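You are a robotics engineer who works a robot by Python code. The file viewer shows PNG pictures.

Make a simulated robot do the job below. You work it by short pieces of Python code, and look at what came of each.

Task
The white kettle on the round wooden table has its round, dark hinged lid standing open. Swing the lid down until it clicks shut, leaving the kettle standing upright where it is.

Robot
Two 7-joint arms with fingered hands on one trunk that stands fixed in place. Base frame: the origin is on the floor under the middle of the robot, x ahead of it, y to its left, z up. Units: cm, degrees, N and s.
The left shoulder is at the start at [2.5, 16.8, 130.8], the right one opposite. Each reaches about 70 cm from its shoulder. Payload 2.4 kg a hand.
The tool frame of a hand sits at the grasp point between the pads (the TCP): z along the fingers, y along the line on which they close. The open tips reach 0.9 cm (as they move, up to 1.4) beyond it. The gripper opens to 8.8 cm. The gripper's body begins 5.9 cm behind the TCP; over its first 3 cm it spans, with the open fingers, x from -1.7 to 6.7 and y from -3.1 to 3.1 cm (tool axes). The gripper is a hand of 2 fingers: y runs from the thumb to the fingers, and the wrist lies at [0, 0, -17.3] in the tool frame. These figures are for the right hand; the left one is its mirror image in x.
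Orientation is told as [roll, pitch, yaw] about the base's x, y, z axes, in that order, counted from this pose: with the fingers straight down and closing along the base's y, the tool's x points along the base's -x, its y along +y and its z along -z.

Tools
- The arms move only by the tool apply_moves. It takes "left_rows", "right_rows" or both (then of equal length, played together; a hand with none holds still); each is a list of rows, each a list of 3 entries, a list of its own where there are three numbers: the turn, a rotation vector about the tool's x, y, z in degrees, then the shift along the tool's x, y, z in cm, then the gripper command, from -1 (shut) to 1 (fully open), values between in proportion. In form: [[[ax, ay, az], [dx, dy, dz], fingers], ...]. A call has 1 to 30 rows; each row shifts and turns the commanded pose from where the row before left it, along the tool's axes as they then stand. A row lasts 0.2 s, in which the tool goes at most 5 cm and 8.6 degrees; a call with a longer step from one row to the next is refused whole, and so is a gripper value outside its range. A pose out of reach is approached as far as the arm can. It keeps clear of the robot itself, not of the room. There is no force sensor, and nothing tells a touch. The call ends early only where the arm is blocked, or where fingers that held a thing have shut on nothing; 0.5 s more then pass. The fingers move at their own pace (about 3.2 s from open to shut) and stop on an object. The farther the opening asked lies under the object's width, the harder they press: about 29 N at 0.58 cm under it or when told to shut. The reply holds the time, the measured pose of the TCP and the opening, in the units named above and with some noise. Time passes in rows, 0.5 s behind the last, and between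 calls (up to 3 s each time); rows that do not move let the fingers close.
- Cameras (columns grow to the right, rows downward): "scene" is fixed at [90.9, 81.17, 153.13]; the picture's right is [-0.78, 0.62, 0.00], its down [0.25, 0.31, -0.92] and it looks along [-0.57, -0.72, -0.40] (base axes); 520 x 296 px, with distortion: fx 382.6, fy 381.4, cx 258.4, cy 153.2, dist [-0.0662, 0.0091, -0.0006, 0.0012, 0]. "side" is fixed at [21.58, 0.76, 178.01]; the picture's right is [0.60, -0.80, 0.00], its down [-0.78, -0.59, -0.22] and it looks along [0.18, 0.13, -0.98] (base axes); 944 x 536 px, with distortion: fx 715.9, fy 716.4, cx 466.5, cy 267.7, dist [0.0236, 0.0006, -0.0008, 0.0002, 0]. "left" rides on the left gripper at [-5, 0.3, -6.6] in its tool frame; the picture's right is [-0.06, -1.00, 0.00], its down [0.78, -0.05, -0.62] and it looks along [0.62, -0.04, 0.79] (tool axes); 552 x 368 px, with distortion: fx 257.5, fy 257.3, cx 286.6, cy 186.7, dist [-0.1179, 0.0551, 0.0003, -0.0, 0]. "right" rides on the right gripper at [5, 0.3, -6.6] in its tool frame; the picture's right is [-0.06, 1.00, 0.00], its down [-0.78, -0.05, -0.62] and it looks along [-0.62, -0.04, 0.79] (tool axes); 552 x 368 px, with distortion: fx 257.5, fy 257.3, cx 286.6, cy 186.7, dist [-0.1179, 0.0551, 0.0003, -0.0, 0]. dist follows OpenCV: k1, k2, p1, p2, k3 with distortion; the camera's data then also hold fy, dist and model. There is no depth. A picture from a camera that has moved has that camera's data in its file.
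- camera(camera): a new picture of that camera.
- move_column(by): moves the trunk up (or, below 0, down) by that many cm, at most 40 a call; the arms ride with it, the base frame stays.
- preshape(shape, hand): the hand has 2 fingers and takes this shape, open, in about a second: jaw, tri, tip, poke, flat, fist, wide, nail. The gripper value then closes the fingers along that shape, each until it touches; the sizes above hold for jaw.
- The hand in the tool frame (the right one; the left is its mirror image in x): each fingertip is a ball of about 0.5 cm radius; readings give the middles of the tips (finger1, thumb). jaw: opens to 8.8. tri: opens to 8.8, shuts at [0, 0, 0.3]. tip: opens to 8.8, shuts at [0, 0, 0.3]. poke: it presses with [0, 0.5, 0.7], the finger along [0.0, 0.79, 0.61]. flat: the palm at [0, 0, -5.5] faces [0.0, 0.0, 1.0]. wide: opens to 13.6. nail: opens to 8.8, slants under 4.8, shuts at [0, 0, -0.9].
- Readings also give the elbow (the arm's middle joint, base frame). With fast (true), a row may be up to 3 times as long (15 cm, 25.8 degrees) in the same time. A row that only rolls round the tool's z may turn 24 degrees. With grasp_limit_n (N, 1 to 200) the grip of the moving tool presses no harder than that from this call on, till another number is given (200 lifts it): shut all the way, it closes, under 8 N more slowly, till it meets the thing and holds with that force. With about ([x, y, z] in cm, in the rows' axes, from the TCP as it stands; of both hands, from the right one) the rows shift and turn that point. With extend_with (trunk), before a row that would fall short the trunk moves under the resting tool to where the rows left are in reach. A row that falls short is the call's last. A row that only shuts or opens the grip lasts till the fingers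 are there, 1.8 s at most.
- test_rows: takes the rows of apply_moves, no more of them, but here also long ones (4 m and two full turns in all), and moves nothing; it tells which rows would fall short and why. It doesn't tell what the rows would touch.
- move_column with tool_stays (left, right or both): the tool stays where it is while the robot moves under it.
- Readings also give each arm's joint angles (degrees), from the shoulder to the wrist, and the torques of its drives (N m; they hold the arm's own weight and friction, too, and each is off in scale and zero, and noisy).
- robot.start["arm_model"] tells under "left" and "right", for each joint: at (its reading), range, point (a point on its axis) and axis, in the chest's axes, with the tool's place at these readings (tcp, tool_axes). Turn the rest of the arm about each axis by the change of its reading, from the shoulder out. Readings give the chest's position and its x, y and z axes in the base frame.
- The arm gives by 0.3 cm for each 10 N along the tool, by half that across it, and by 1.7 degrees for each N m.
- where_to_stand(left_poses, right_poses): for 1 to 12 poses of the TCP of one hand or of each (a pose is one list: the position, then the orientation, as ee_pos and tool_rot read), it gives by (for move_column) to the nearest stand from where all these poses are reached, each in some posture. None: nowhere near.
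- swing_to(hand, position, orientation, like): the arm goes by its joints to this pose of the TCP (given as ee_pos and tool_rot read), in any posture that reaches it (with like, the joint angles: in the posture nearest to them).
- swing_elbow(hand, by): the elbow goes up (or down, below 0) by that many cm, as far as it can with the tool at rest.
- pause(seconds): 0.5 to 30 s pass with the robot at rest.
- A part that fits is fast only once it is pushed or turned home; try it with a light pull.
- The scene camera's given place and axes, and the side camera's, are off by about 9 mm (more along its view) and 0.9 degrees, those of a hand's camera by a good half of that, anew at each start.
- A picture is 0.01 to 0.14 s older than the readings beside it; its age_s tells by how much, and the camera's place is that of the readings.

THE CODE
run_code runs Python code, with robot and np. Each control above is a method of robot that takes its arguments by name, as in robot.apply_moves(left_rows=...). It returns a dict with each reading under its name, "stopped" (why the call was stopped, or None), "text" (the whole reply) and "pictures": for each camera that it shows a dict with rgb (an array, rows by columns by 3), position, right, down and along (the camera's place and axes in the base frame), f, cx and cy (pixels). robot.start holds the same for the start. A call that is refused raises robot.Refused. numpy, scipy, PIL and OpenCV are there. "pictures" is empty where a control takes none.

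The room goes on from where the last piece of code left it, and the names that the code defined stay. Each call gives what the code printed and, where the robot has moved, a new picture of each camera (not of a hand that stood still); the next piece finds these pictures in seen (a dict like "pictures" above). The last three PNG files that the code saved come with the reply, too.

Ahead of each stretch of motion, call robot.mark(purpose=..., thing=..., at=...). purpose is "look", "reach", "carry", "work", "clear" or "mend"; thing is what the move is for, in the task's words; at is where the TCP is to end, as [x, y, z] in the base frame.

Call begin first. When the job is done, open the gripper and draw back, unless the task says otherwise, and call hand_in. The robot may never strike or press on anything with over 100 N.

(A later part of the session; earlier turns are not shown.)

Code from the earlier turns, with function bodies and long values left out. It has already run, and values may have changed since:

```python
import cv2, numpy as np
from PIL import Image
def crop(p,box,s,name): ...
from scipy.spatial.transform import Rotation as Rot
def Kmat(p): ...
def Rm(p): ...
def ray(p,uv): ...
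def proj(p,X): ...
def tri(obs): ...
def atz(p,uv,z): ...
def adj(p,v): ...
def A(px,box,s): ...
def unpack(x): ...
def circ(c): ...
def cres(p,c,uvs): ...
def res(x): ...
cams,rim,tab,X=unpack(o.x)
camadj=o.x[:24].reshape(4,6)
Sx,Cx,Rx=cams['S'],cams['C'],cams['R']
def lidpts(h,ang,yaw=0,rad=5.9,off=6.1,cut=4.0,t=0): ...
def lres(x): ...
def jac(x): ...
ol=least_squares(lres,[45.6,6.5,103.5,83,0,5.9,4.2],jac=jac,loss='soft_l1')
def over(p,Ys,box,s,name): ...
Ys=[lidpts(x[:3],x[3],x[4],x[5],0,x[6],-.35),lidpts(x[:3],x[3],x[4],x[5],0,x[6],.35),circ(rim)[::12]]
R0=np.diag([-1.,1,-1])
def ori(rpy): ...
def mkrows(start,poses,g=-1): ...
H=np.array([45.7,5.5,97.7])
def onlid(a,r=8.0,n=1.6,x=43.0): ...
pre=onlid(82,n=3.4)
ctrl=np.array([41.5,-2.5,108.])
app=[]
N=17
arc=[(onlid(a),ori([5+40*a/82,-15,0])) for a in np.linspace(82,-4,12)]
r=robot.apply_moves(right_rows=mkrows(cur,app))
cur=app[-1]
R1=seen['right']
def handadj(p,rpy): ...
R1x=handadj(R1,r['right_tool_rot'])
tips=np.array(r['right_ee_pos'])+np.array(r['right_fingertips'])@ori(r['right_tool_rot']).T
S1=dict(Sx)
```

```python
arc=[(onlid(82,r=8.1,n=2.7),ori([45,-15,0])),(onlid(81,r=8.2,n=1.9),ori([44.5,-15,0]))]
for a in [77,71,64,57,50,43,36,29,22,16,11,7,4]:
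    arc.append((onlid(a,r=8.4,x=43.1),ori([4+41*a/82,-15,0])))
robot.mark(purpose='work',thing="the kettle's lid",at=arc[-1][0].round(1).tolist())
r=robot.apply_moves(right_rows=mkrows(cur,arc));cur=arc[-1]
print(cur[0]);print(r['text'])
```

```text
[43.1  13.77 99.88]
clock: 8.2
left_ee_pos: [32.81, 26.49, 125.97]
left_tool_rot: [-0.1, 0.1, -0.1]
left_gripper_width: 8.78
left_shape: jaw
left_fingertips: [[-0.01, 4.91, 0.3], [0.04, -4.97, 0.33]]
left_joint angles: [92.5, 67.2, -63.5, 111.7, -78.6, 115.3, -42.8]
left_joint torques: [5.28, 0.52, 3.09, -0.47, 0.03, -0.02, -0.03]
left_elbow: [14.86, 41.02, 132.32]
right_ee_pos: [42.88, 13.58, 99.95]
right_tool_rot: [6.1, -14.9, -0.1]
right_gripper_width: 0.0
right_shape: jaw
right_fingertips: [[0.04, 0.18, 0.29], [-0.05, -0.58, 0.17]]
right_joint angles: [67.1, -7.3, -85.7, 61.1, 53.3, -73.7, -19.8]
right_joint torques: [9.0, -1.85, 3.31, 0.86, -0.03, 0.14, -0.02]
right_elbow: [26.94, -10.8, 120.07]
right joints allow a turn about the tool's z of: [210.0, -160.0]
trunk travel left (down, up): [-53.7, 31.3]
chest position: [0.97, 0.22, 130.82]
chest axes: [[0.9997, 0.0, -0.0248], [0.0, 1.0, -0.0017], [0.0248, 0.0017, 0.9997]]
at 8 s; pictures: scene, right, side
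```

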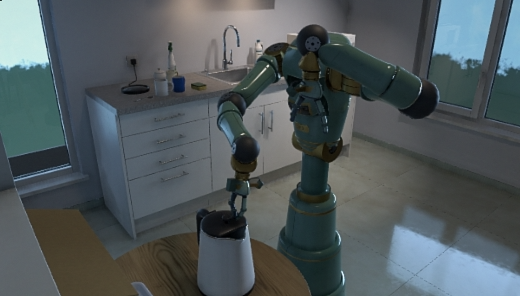

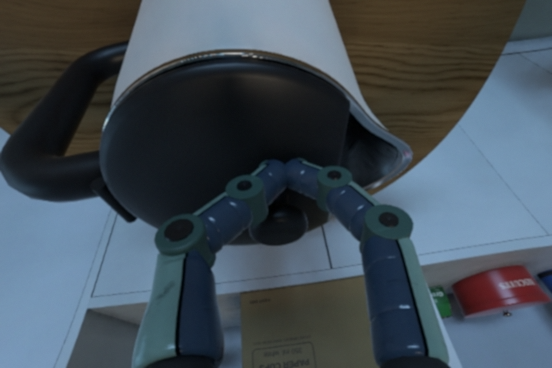

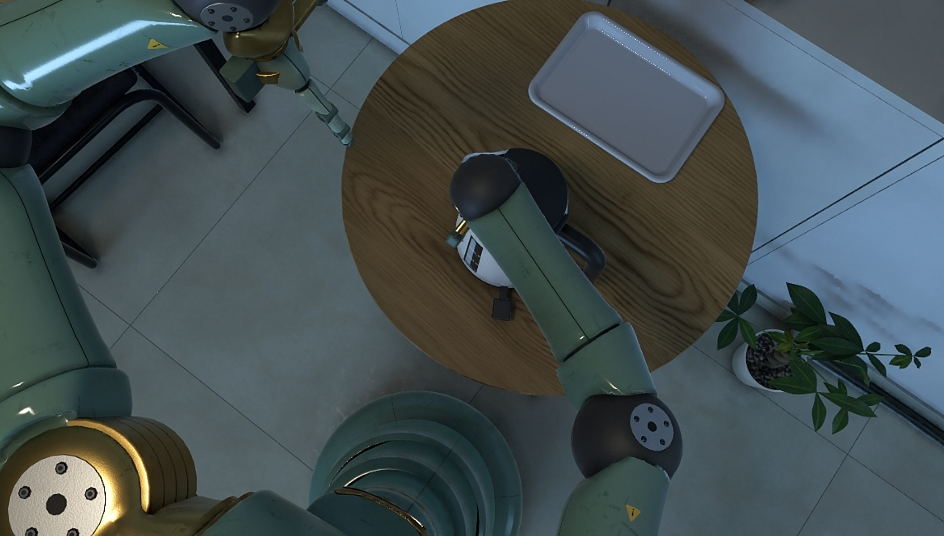

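```python
r2=r;P2=dict(seen)
R2x=handadj(seen['right'],r['right_tool_rot'])
def lidat(a):
    Q=Rot.from_euler('x',a-ol.x[3],degrees=True).as_matrix()
    return [(Y-H)@Q.T+H for Y in Ys[:2]],(np.array([45.6,4.21,105.74])-H)@Q.T+H
for a in [0,2,4,6,8]: print(a,lidat(a)[1],proj(R2x,lidat(a)[1]),proj(Cx,lidat(a)[1]))
crop(seen['right'],(80,30,430,260),3,'a.png')
crop(seen['scene'],(185,185,265,255),12,'b.png')
```

```text
0 [ 45.6   13.28 100.12] [[283.75 222.51]] [[227.19 217.12]]
2 [ 45.6   13.19 100.39] [[282.27 228.69]] [[226.96 216.05]]
4 [ 45.6   13.09 100.66] [[280.5  235.01]] [[226.71 214.98]]
6 [ 45.6   12.98 100.92] [[278.43 241.46]] [[226.44 213.9 ]]
8 [ 45.6   12.86 101.18] [[276.05 248.04]] [[226.14 212.82]]
at 8 s; pictures: a.png, b.png
```

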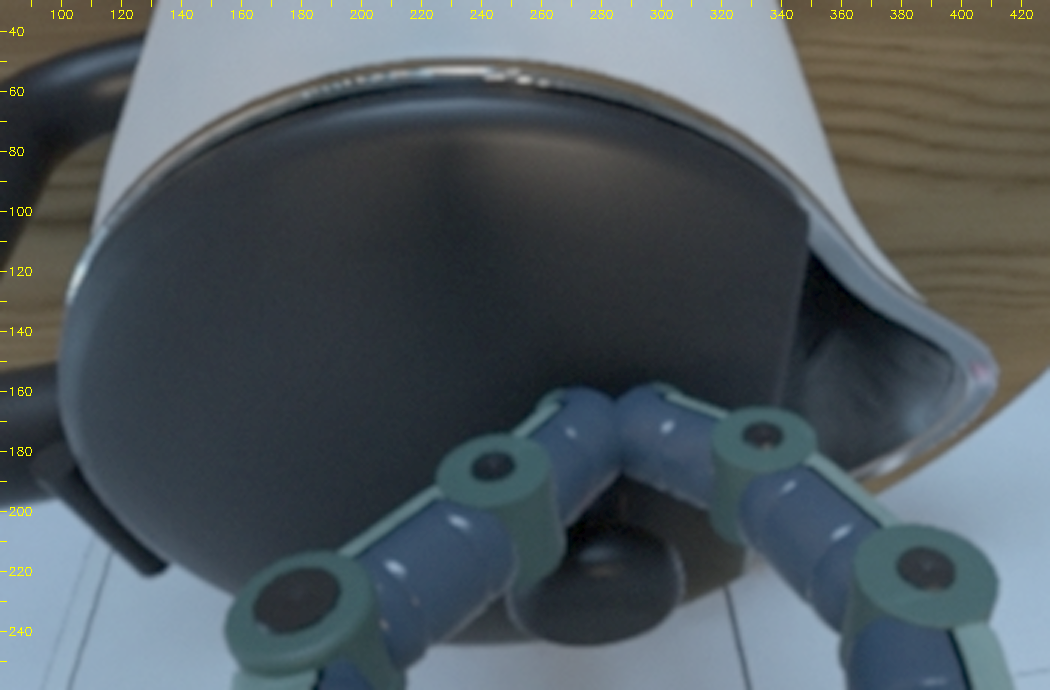

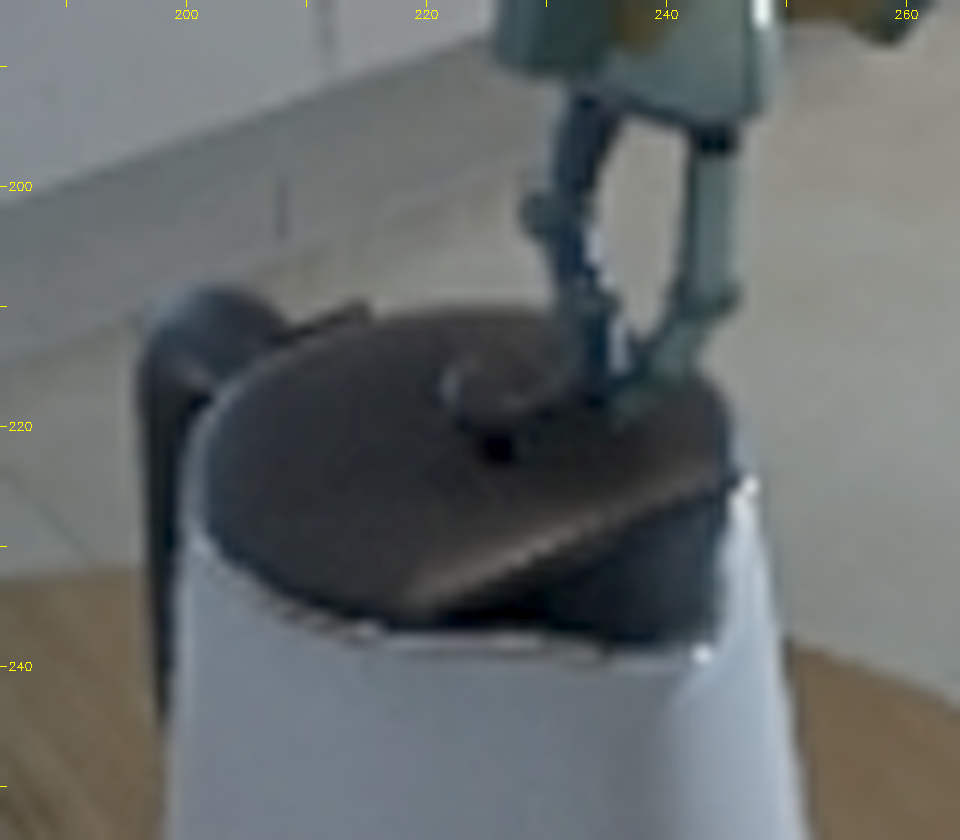

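```python
Qp=cur[1]
pr=[(np.array([43.2,13.95,z]),Qp) for z in [99.4,99.05,98.8,98.55]]
robot.mark(purpose='work',thing="the kettle's lid",at=pr[-1][0].round(1).tolist())
r=robot.apply_moves(right_rows=mkrows(cur,pr));cur=pr[-1]
def show(r):
    print(r['stopped'])
    for k in r:
        if k.startswith('right'): print(k,r[k])
print(cur[0]);show(r)
```

```text
[43.2  13.95 98.55]
None
right_ee_pos [43.08, 13.67, 99.2]
right_tool_rot [6.3, -15.1, -0.2]
right_gripper_width 0.23
right_shape jaw
right_fingertips [[-0.01, 0.31, 0.23], [-0.01, -0.29, 0.12]]
right_joint angles [66.3, -8.4, -85.8, 58.5, 52.8, -72.1, -20.9]
right_joint torques [2.43, -0.43, -0.6, -1.26, 0.67, -0.35, -0.02]
right_elbow [26.44, -9.89, 120.13]
right joints allow a turn about the tool's z of [210.0, -150.0]
at 9 s; pictures: scene, right, side
```

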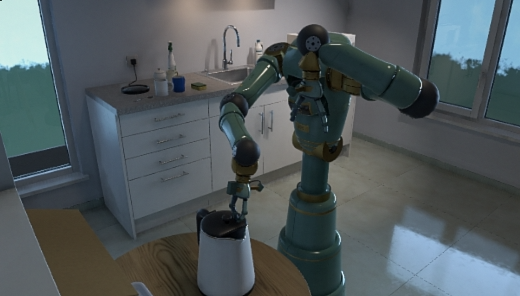

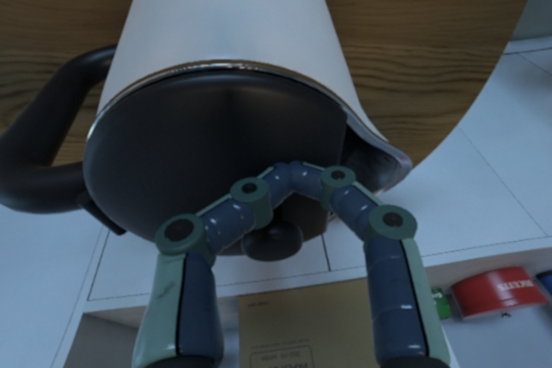

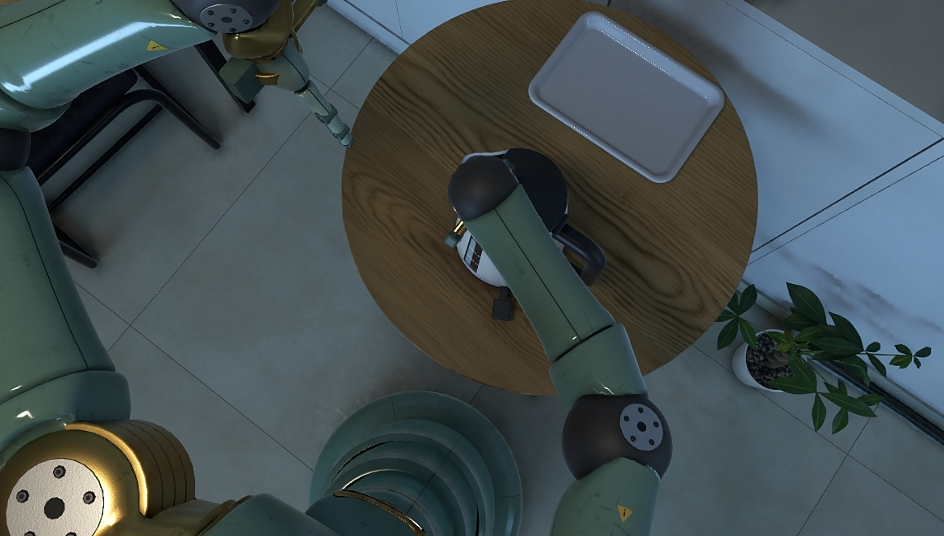

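```python
r3=r;P3=dict(seen)
R3x=handadj(seen['right'],r['right_tool_rot'])
for a in [-2,-1,0,1,2]: print(a,lidat(a)[1],proj(R2x,lidat(a)[1]),proj(R3x,lidat(a)[1]))
crop(seen['right'],(70,40,420,270),3,'a.png')
crop(seen['scene'],(185,185,265,255),12,'b.png')
crop(P2['right'],(220,40,400,150),5,'t1.png');crop(P3['right'],(220,50,400,160),5,'t2.png')
Image.fromarray(np.vstack([np.array(Image.open(f)) for f in ['t1.png','t2.png']])).save('c.png')
import os;os.remove('t1.png');os.remove('t2.png')
```

```text
-2 [45.6  13.35 99.85] [[284.95 216.48]] [[278.43 231.59]]
-1 [45.6  13.32 99.98] [[284.38 219.48]] [[277.8  234.83]]
0 [ 45.6   13.28 100.12] [[283.75 222.51]] [[277.11 238.11]]
1 [ 45.6   13.23 100.25] [[283.05 225.58]] [[276.33 241.42]]
2 [ 45.6   13.19 100.39] [[282.27 228.69]] [[275.49 244.77]]
at 9 s; pictures: a.png, b.png, c.png
```

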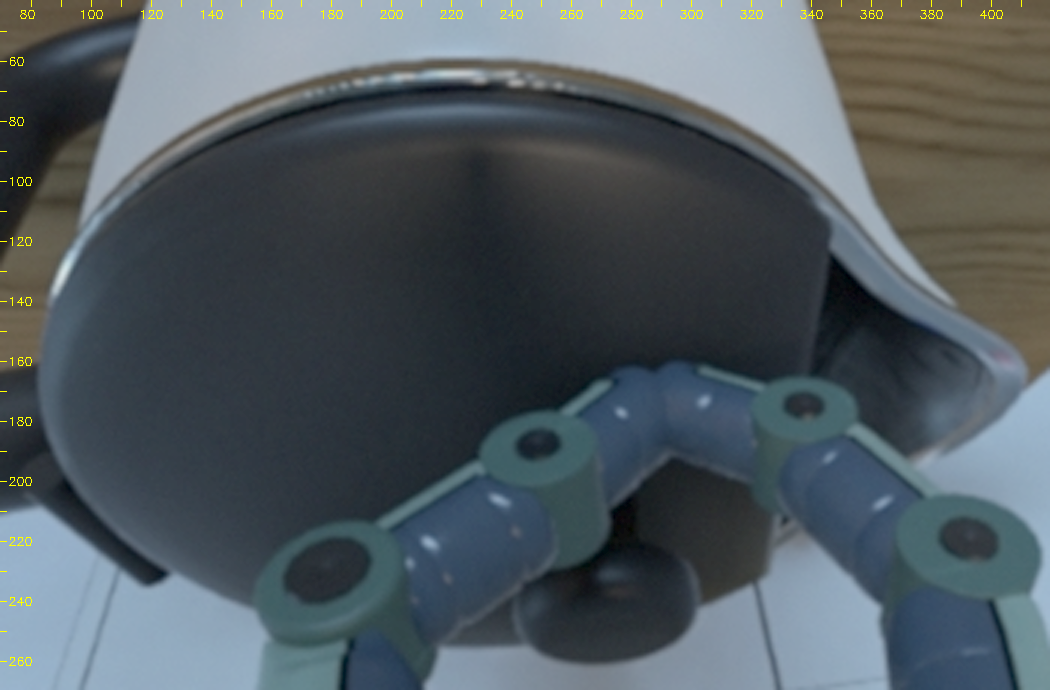

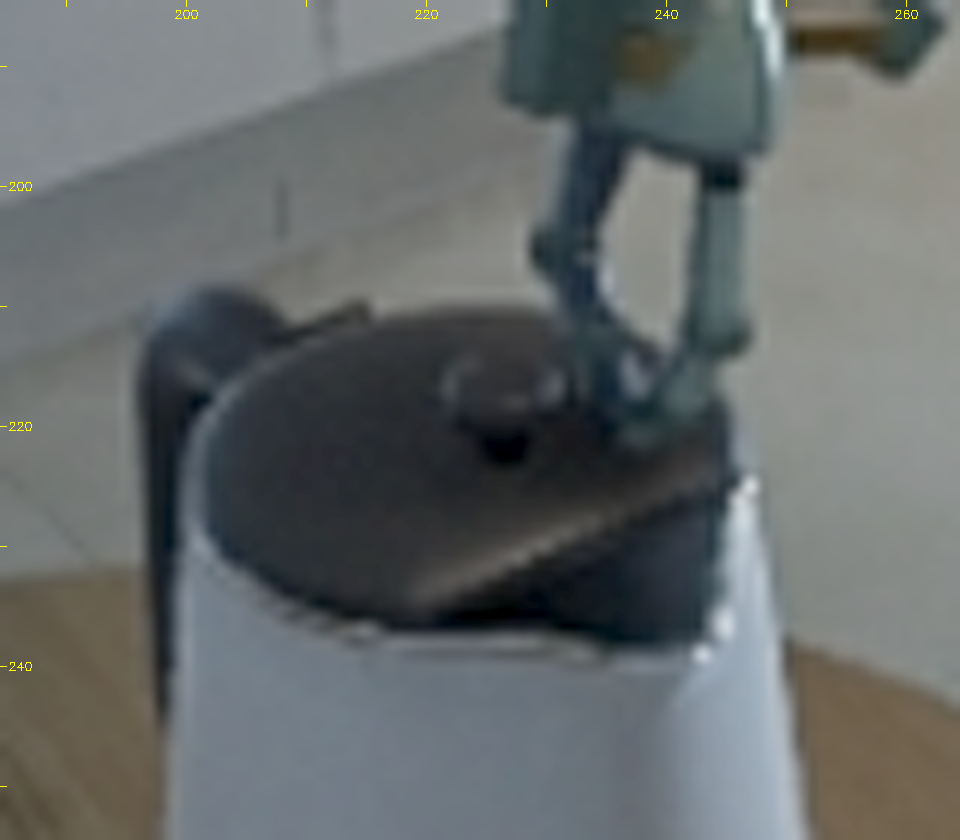

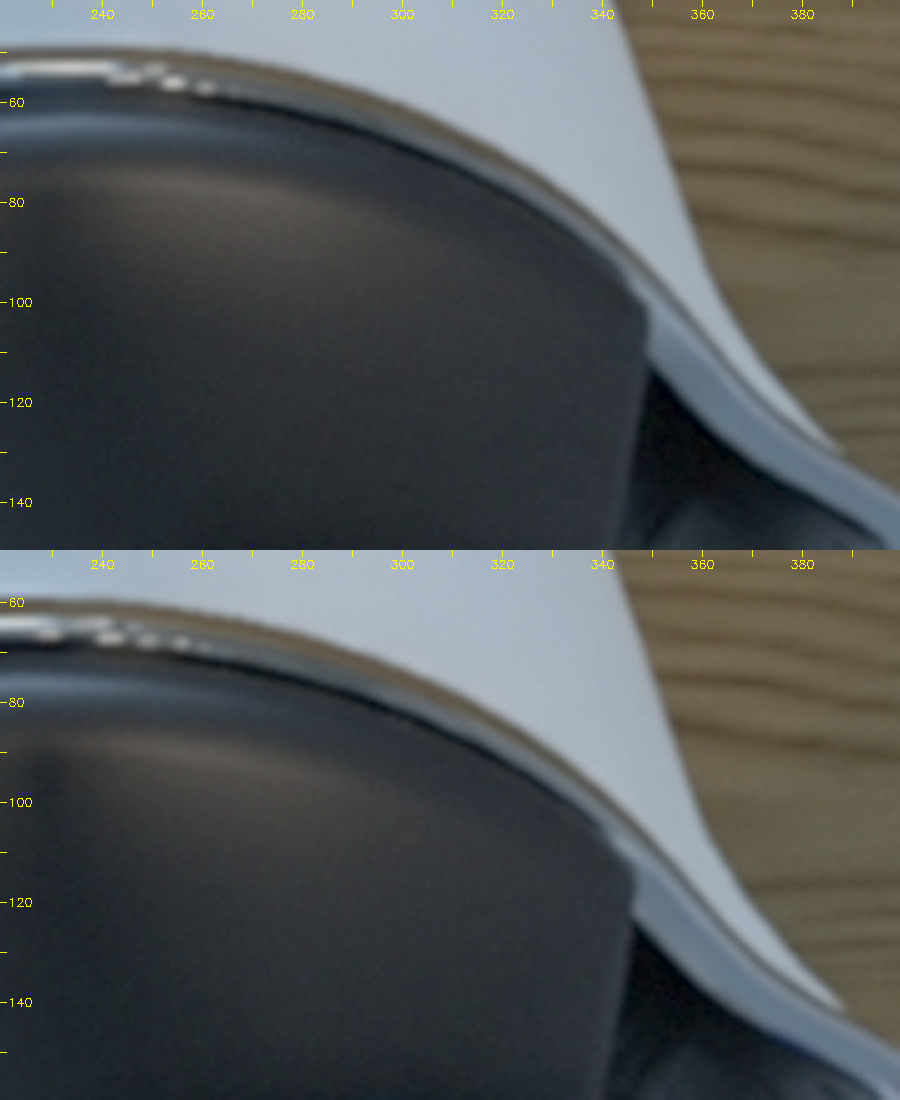

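```python
from scipy.ndimage import map_coordinates, gaussian_filter
for p in [R2x,R3x]:
    g=gaussian_filter(np.array(p['rgb'],float),(.3,.3,0))
    angs=np.radians(np.linspace(125,262,900));rad=np.linspace(7.2,4.6,260)
    Y=np.array([[rim[0]+q*np.cos(a),rim[1]+q*np.sin(a),97.2] for q in rad for a in angs])
    uv=proj(p,Y)
    im=np.stack([map_coordinates(g[...,c],[uv[:,1],uv[:,0]],order=3).reshape(260,900) for c in range(3)],-1)
    im=(255*(im.clip(0,255)/255)**.6).astype(np.uint8)
    out=im if p is R2x else np.vstack([out,im])
Image.fromarray(out).save('a.png')
```

```text
at 9 s; pictures: a.png
```

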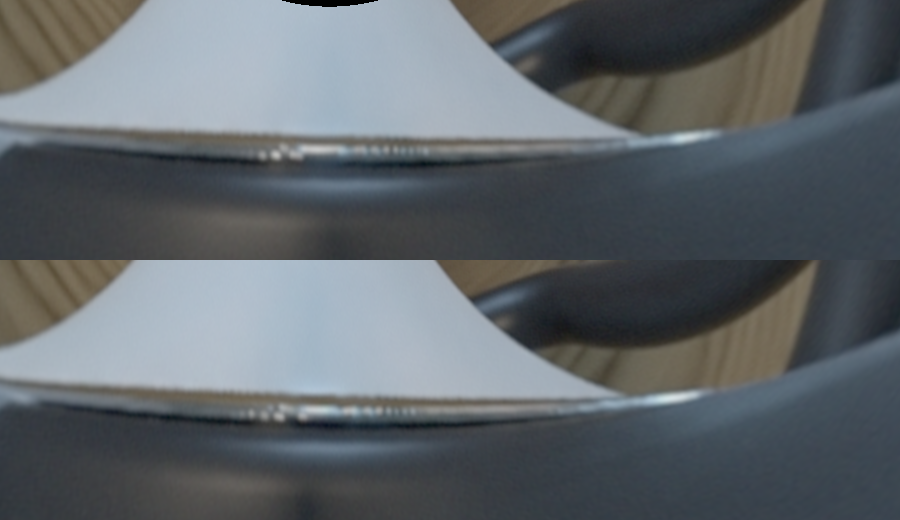

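```python
end=np.array([38.,-2.,116.]);c1=np.array([42.5,14.,113.])
N=15;ret=[]
for i in range(1,N+1):
    t=i/N;s=t*t*(3-2*t)
    ret.append(((1-s)**2*cur[0]+2*s*(1-s)*c1+s*s*end,cur[1]))
rows=mkrows(cur,ret,1)
for q in rows[:2]: q[2]=-1
robot.mark(purpose='clear',thing="the kettle's lid",at=end.tolist())
r=robot.apply_moves(right_rows=rows);cur=ret[-1];show(r)
```

```text
None
right_ee_pos [37.77, -2.15, 116.02]
right_tool_rot [6.1, -15.1, -0.2]
right_gripper_width 8.79
right_shape jaw
right_fingertips [[-0.06, 4.9, 0.41], [0.03, -4.93, 0.36]]
right_joint angles [77.7, 28.9, -70.4, 113.9, 69.9, -97.8, -11.6]
right_joint torques [8.52, -0.1, 3.66, 0.42, 0.0, 0.07, 0.01]
right_elbow [26.92, -27.61, 126.24]
right joints allow a turn about the tool's z of [190.0, -160.0]
at 13 s; pictures: scene, right, side
```

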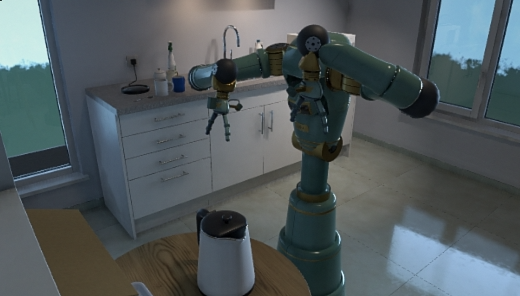

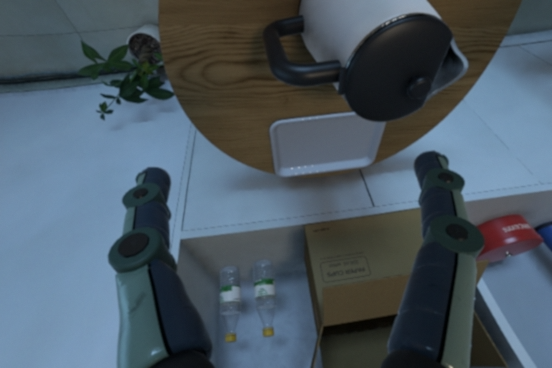

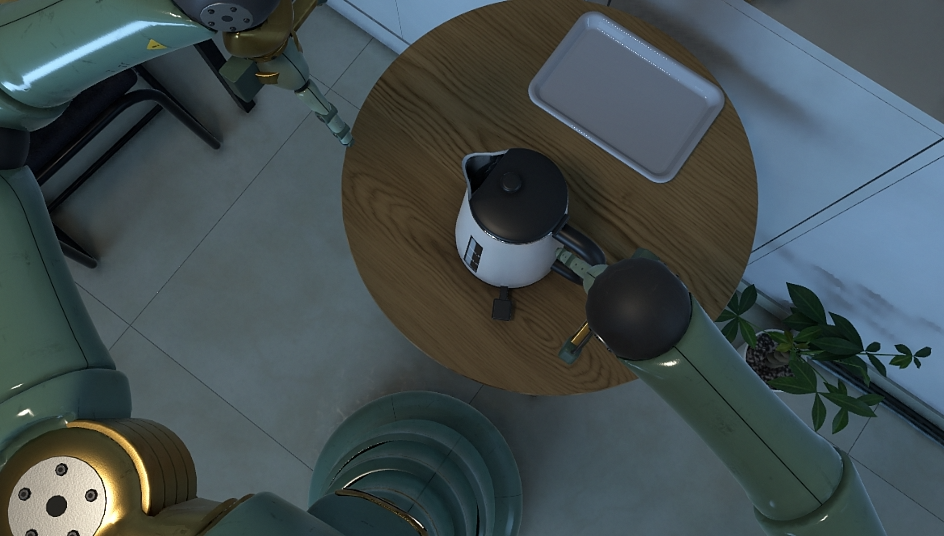

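```python
crop(seen['side'],(440,130,620,330),5,'a.png')
crop(seen['scene'],(185,185,265,255),12,'b.png')
```

```text
at 13 s; pictures: a.png, b.png
```

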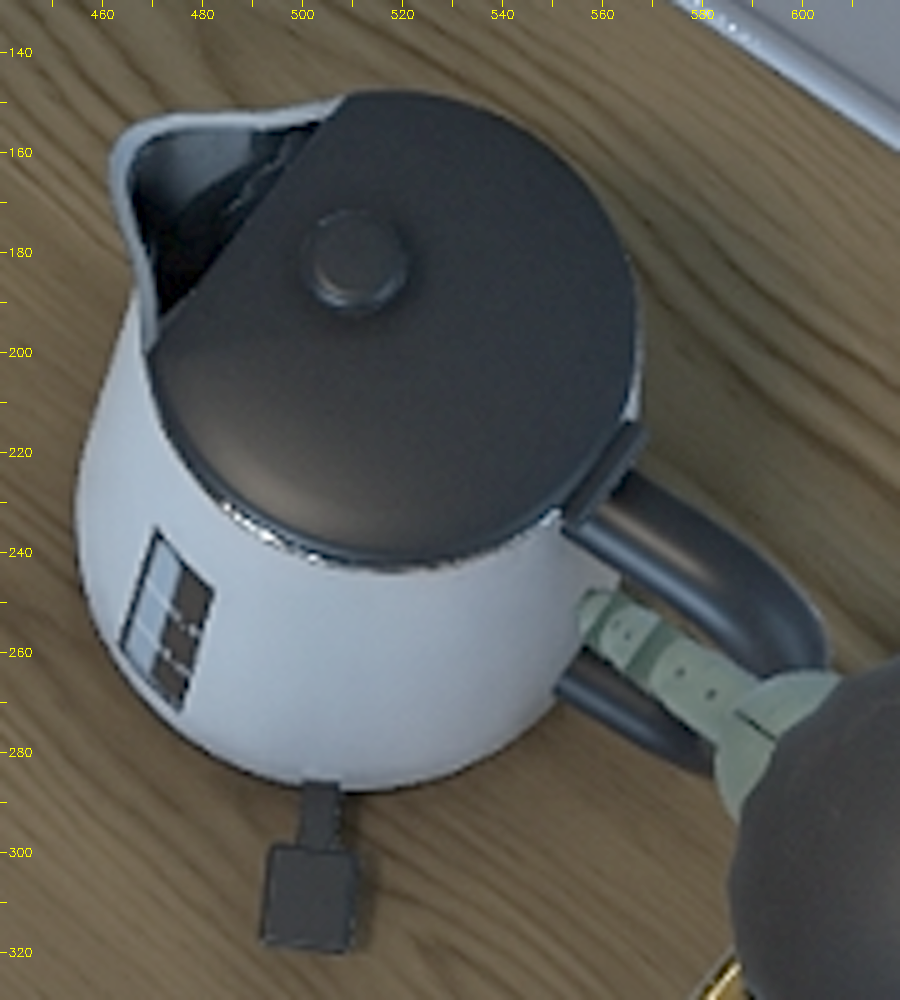

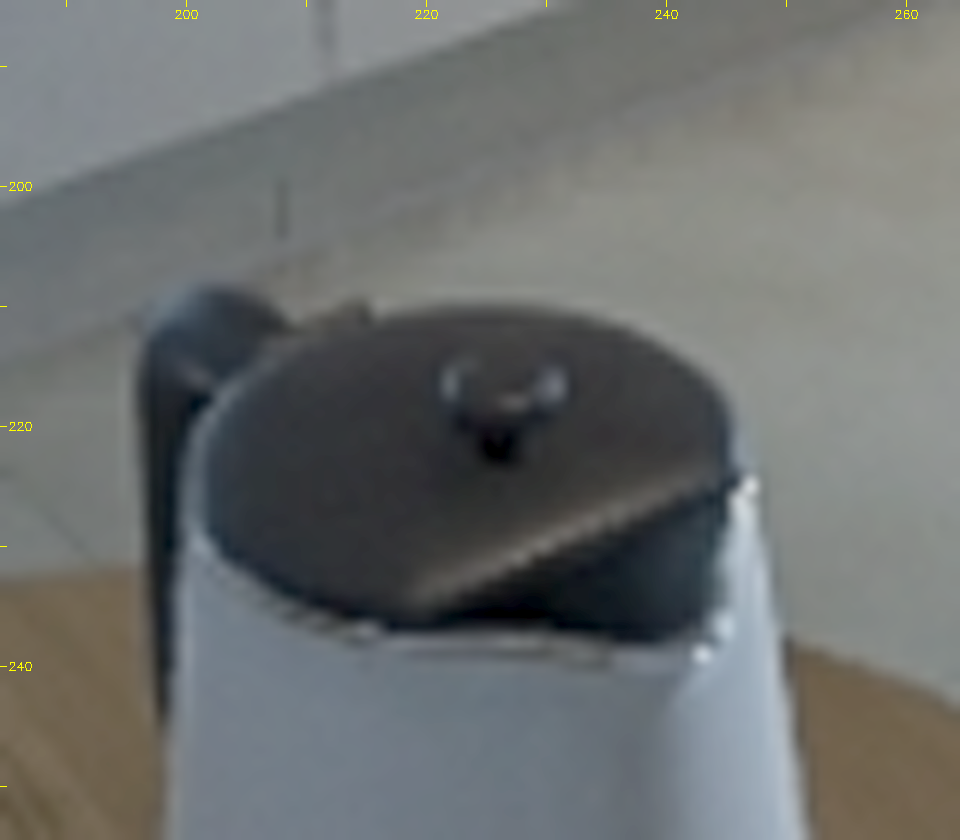

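Request:
hand_in()

```text
Handed in.
```

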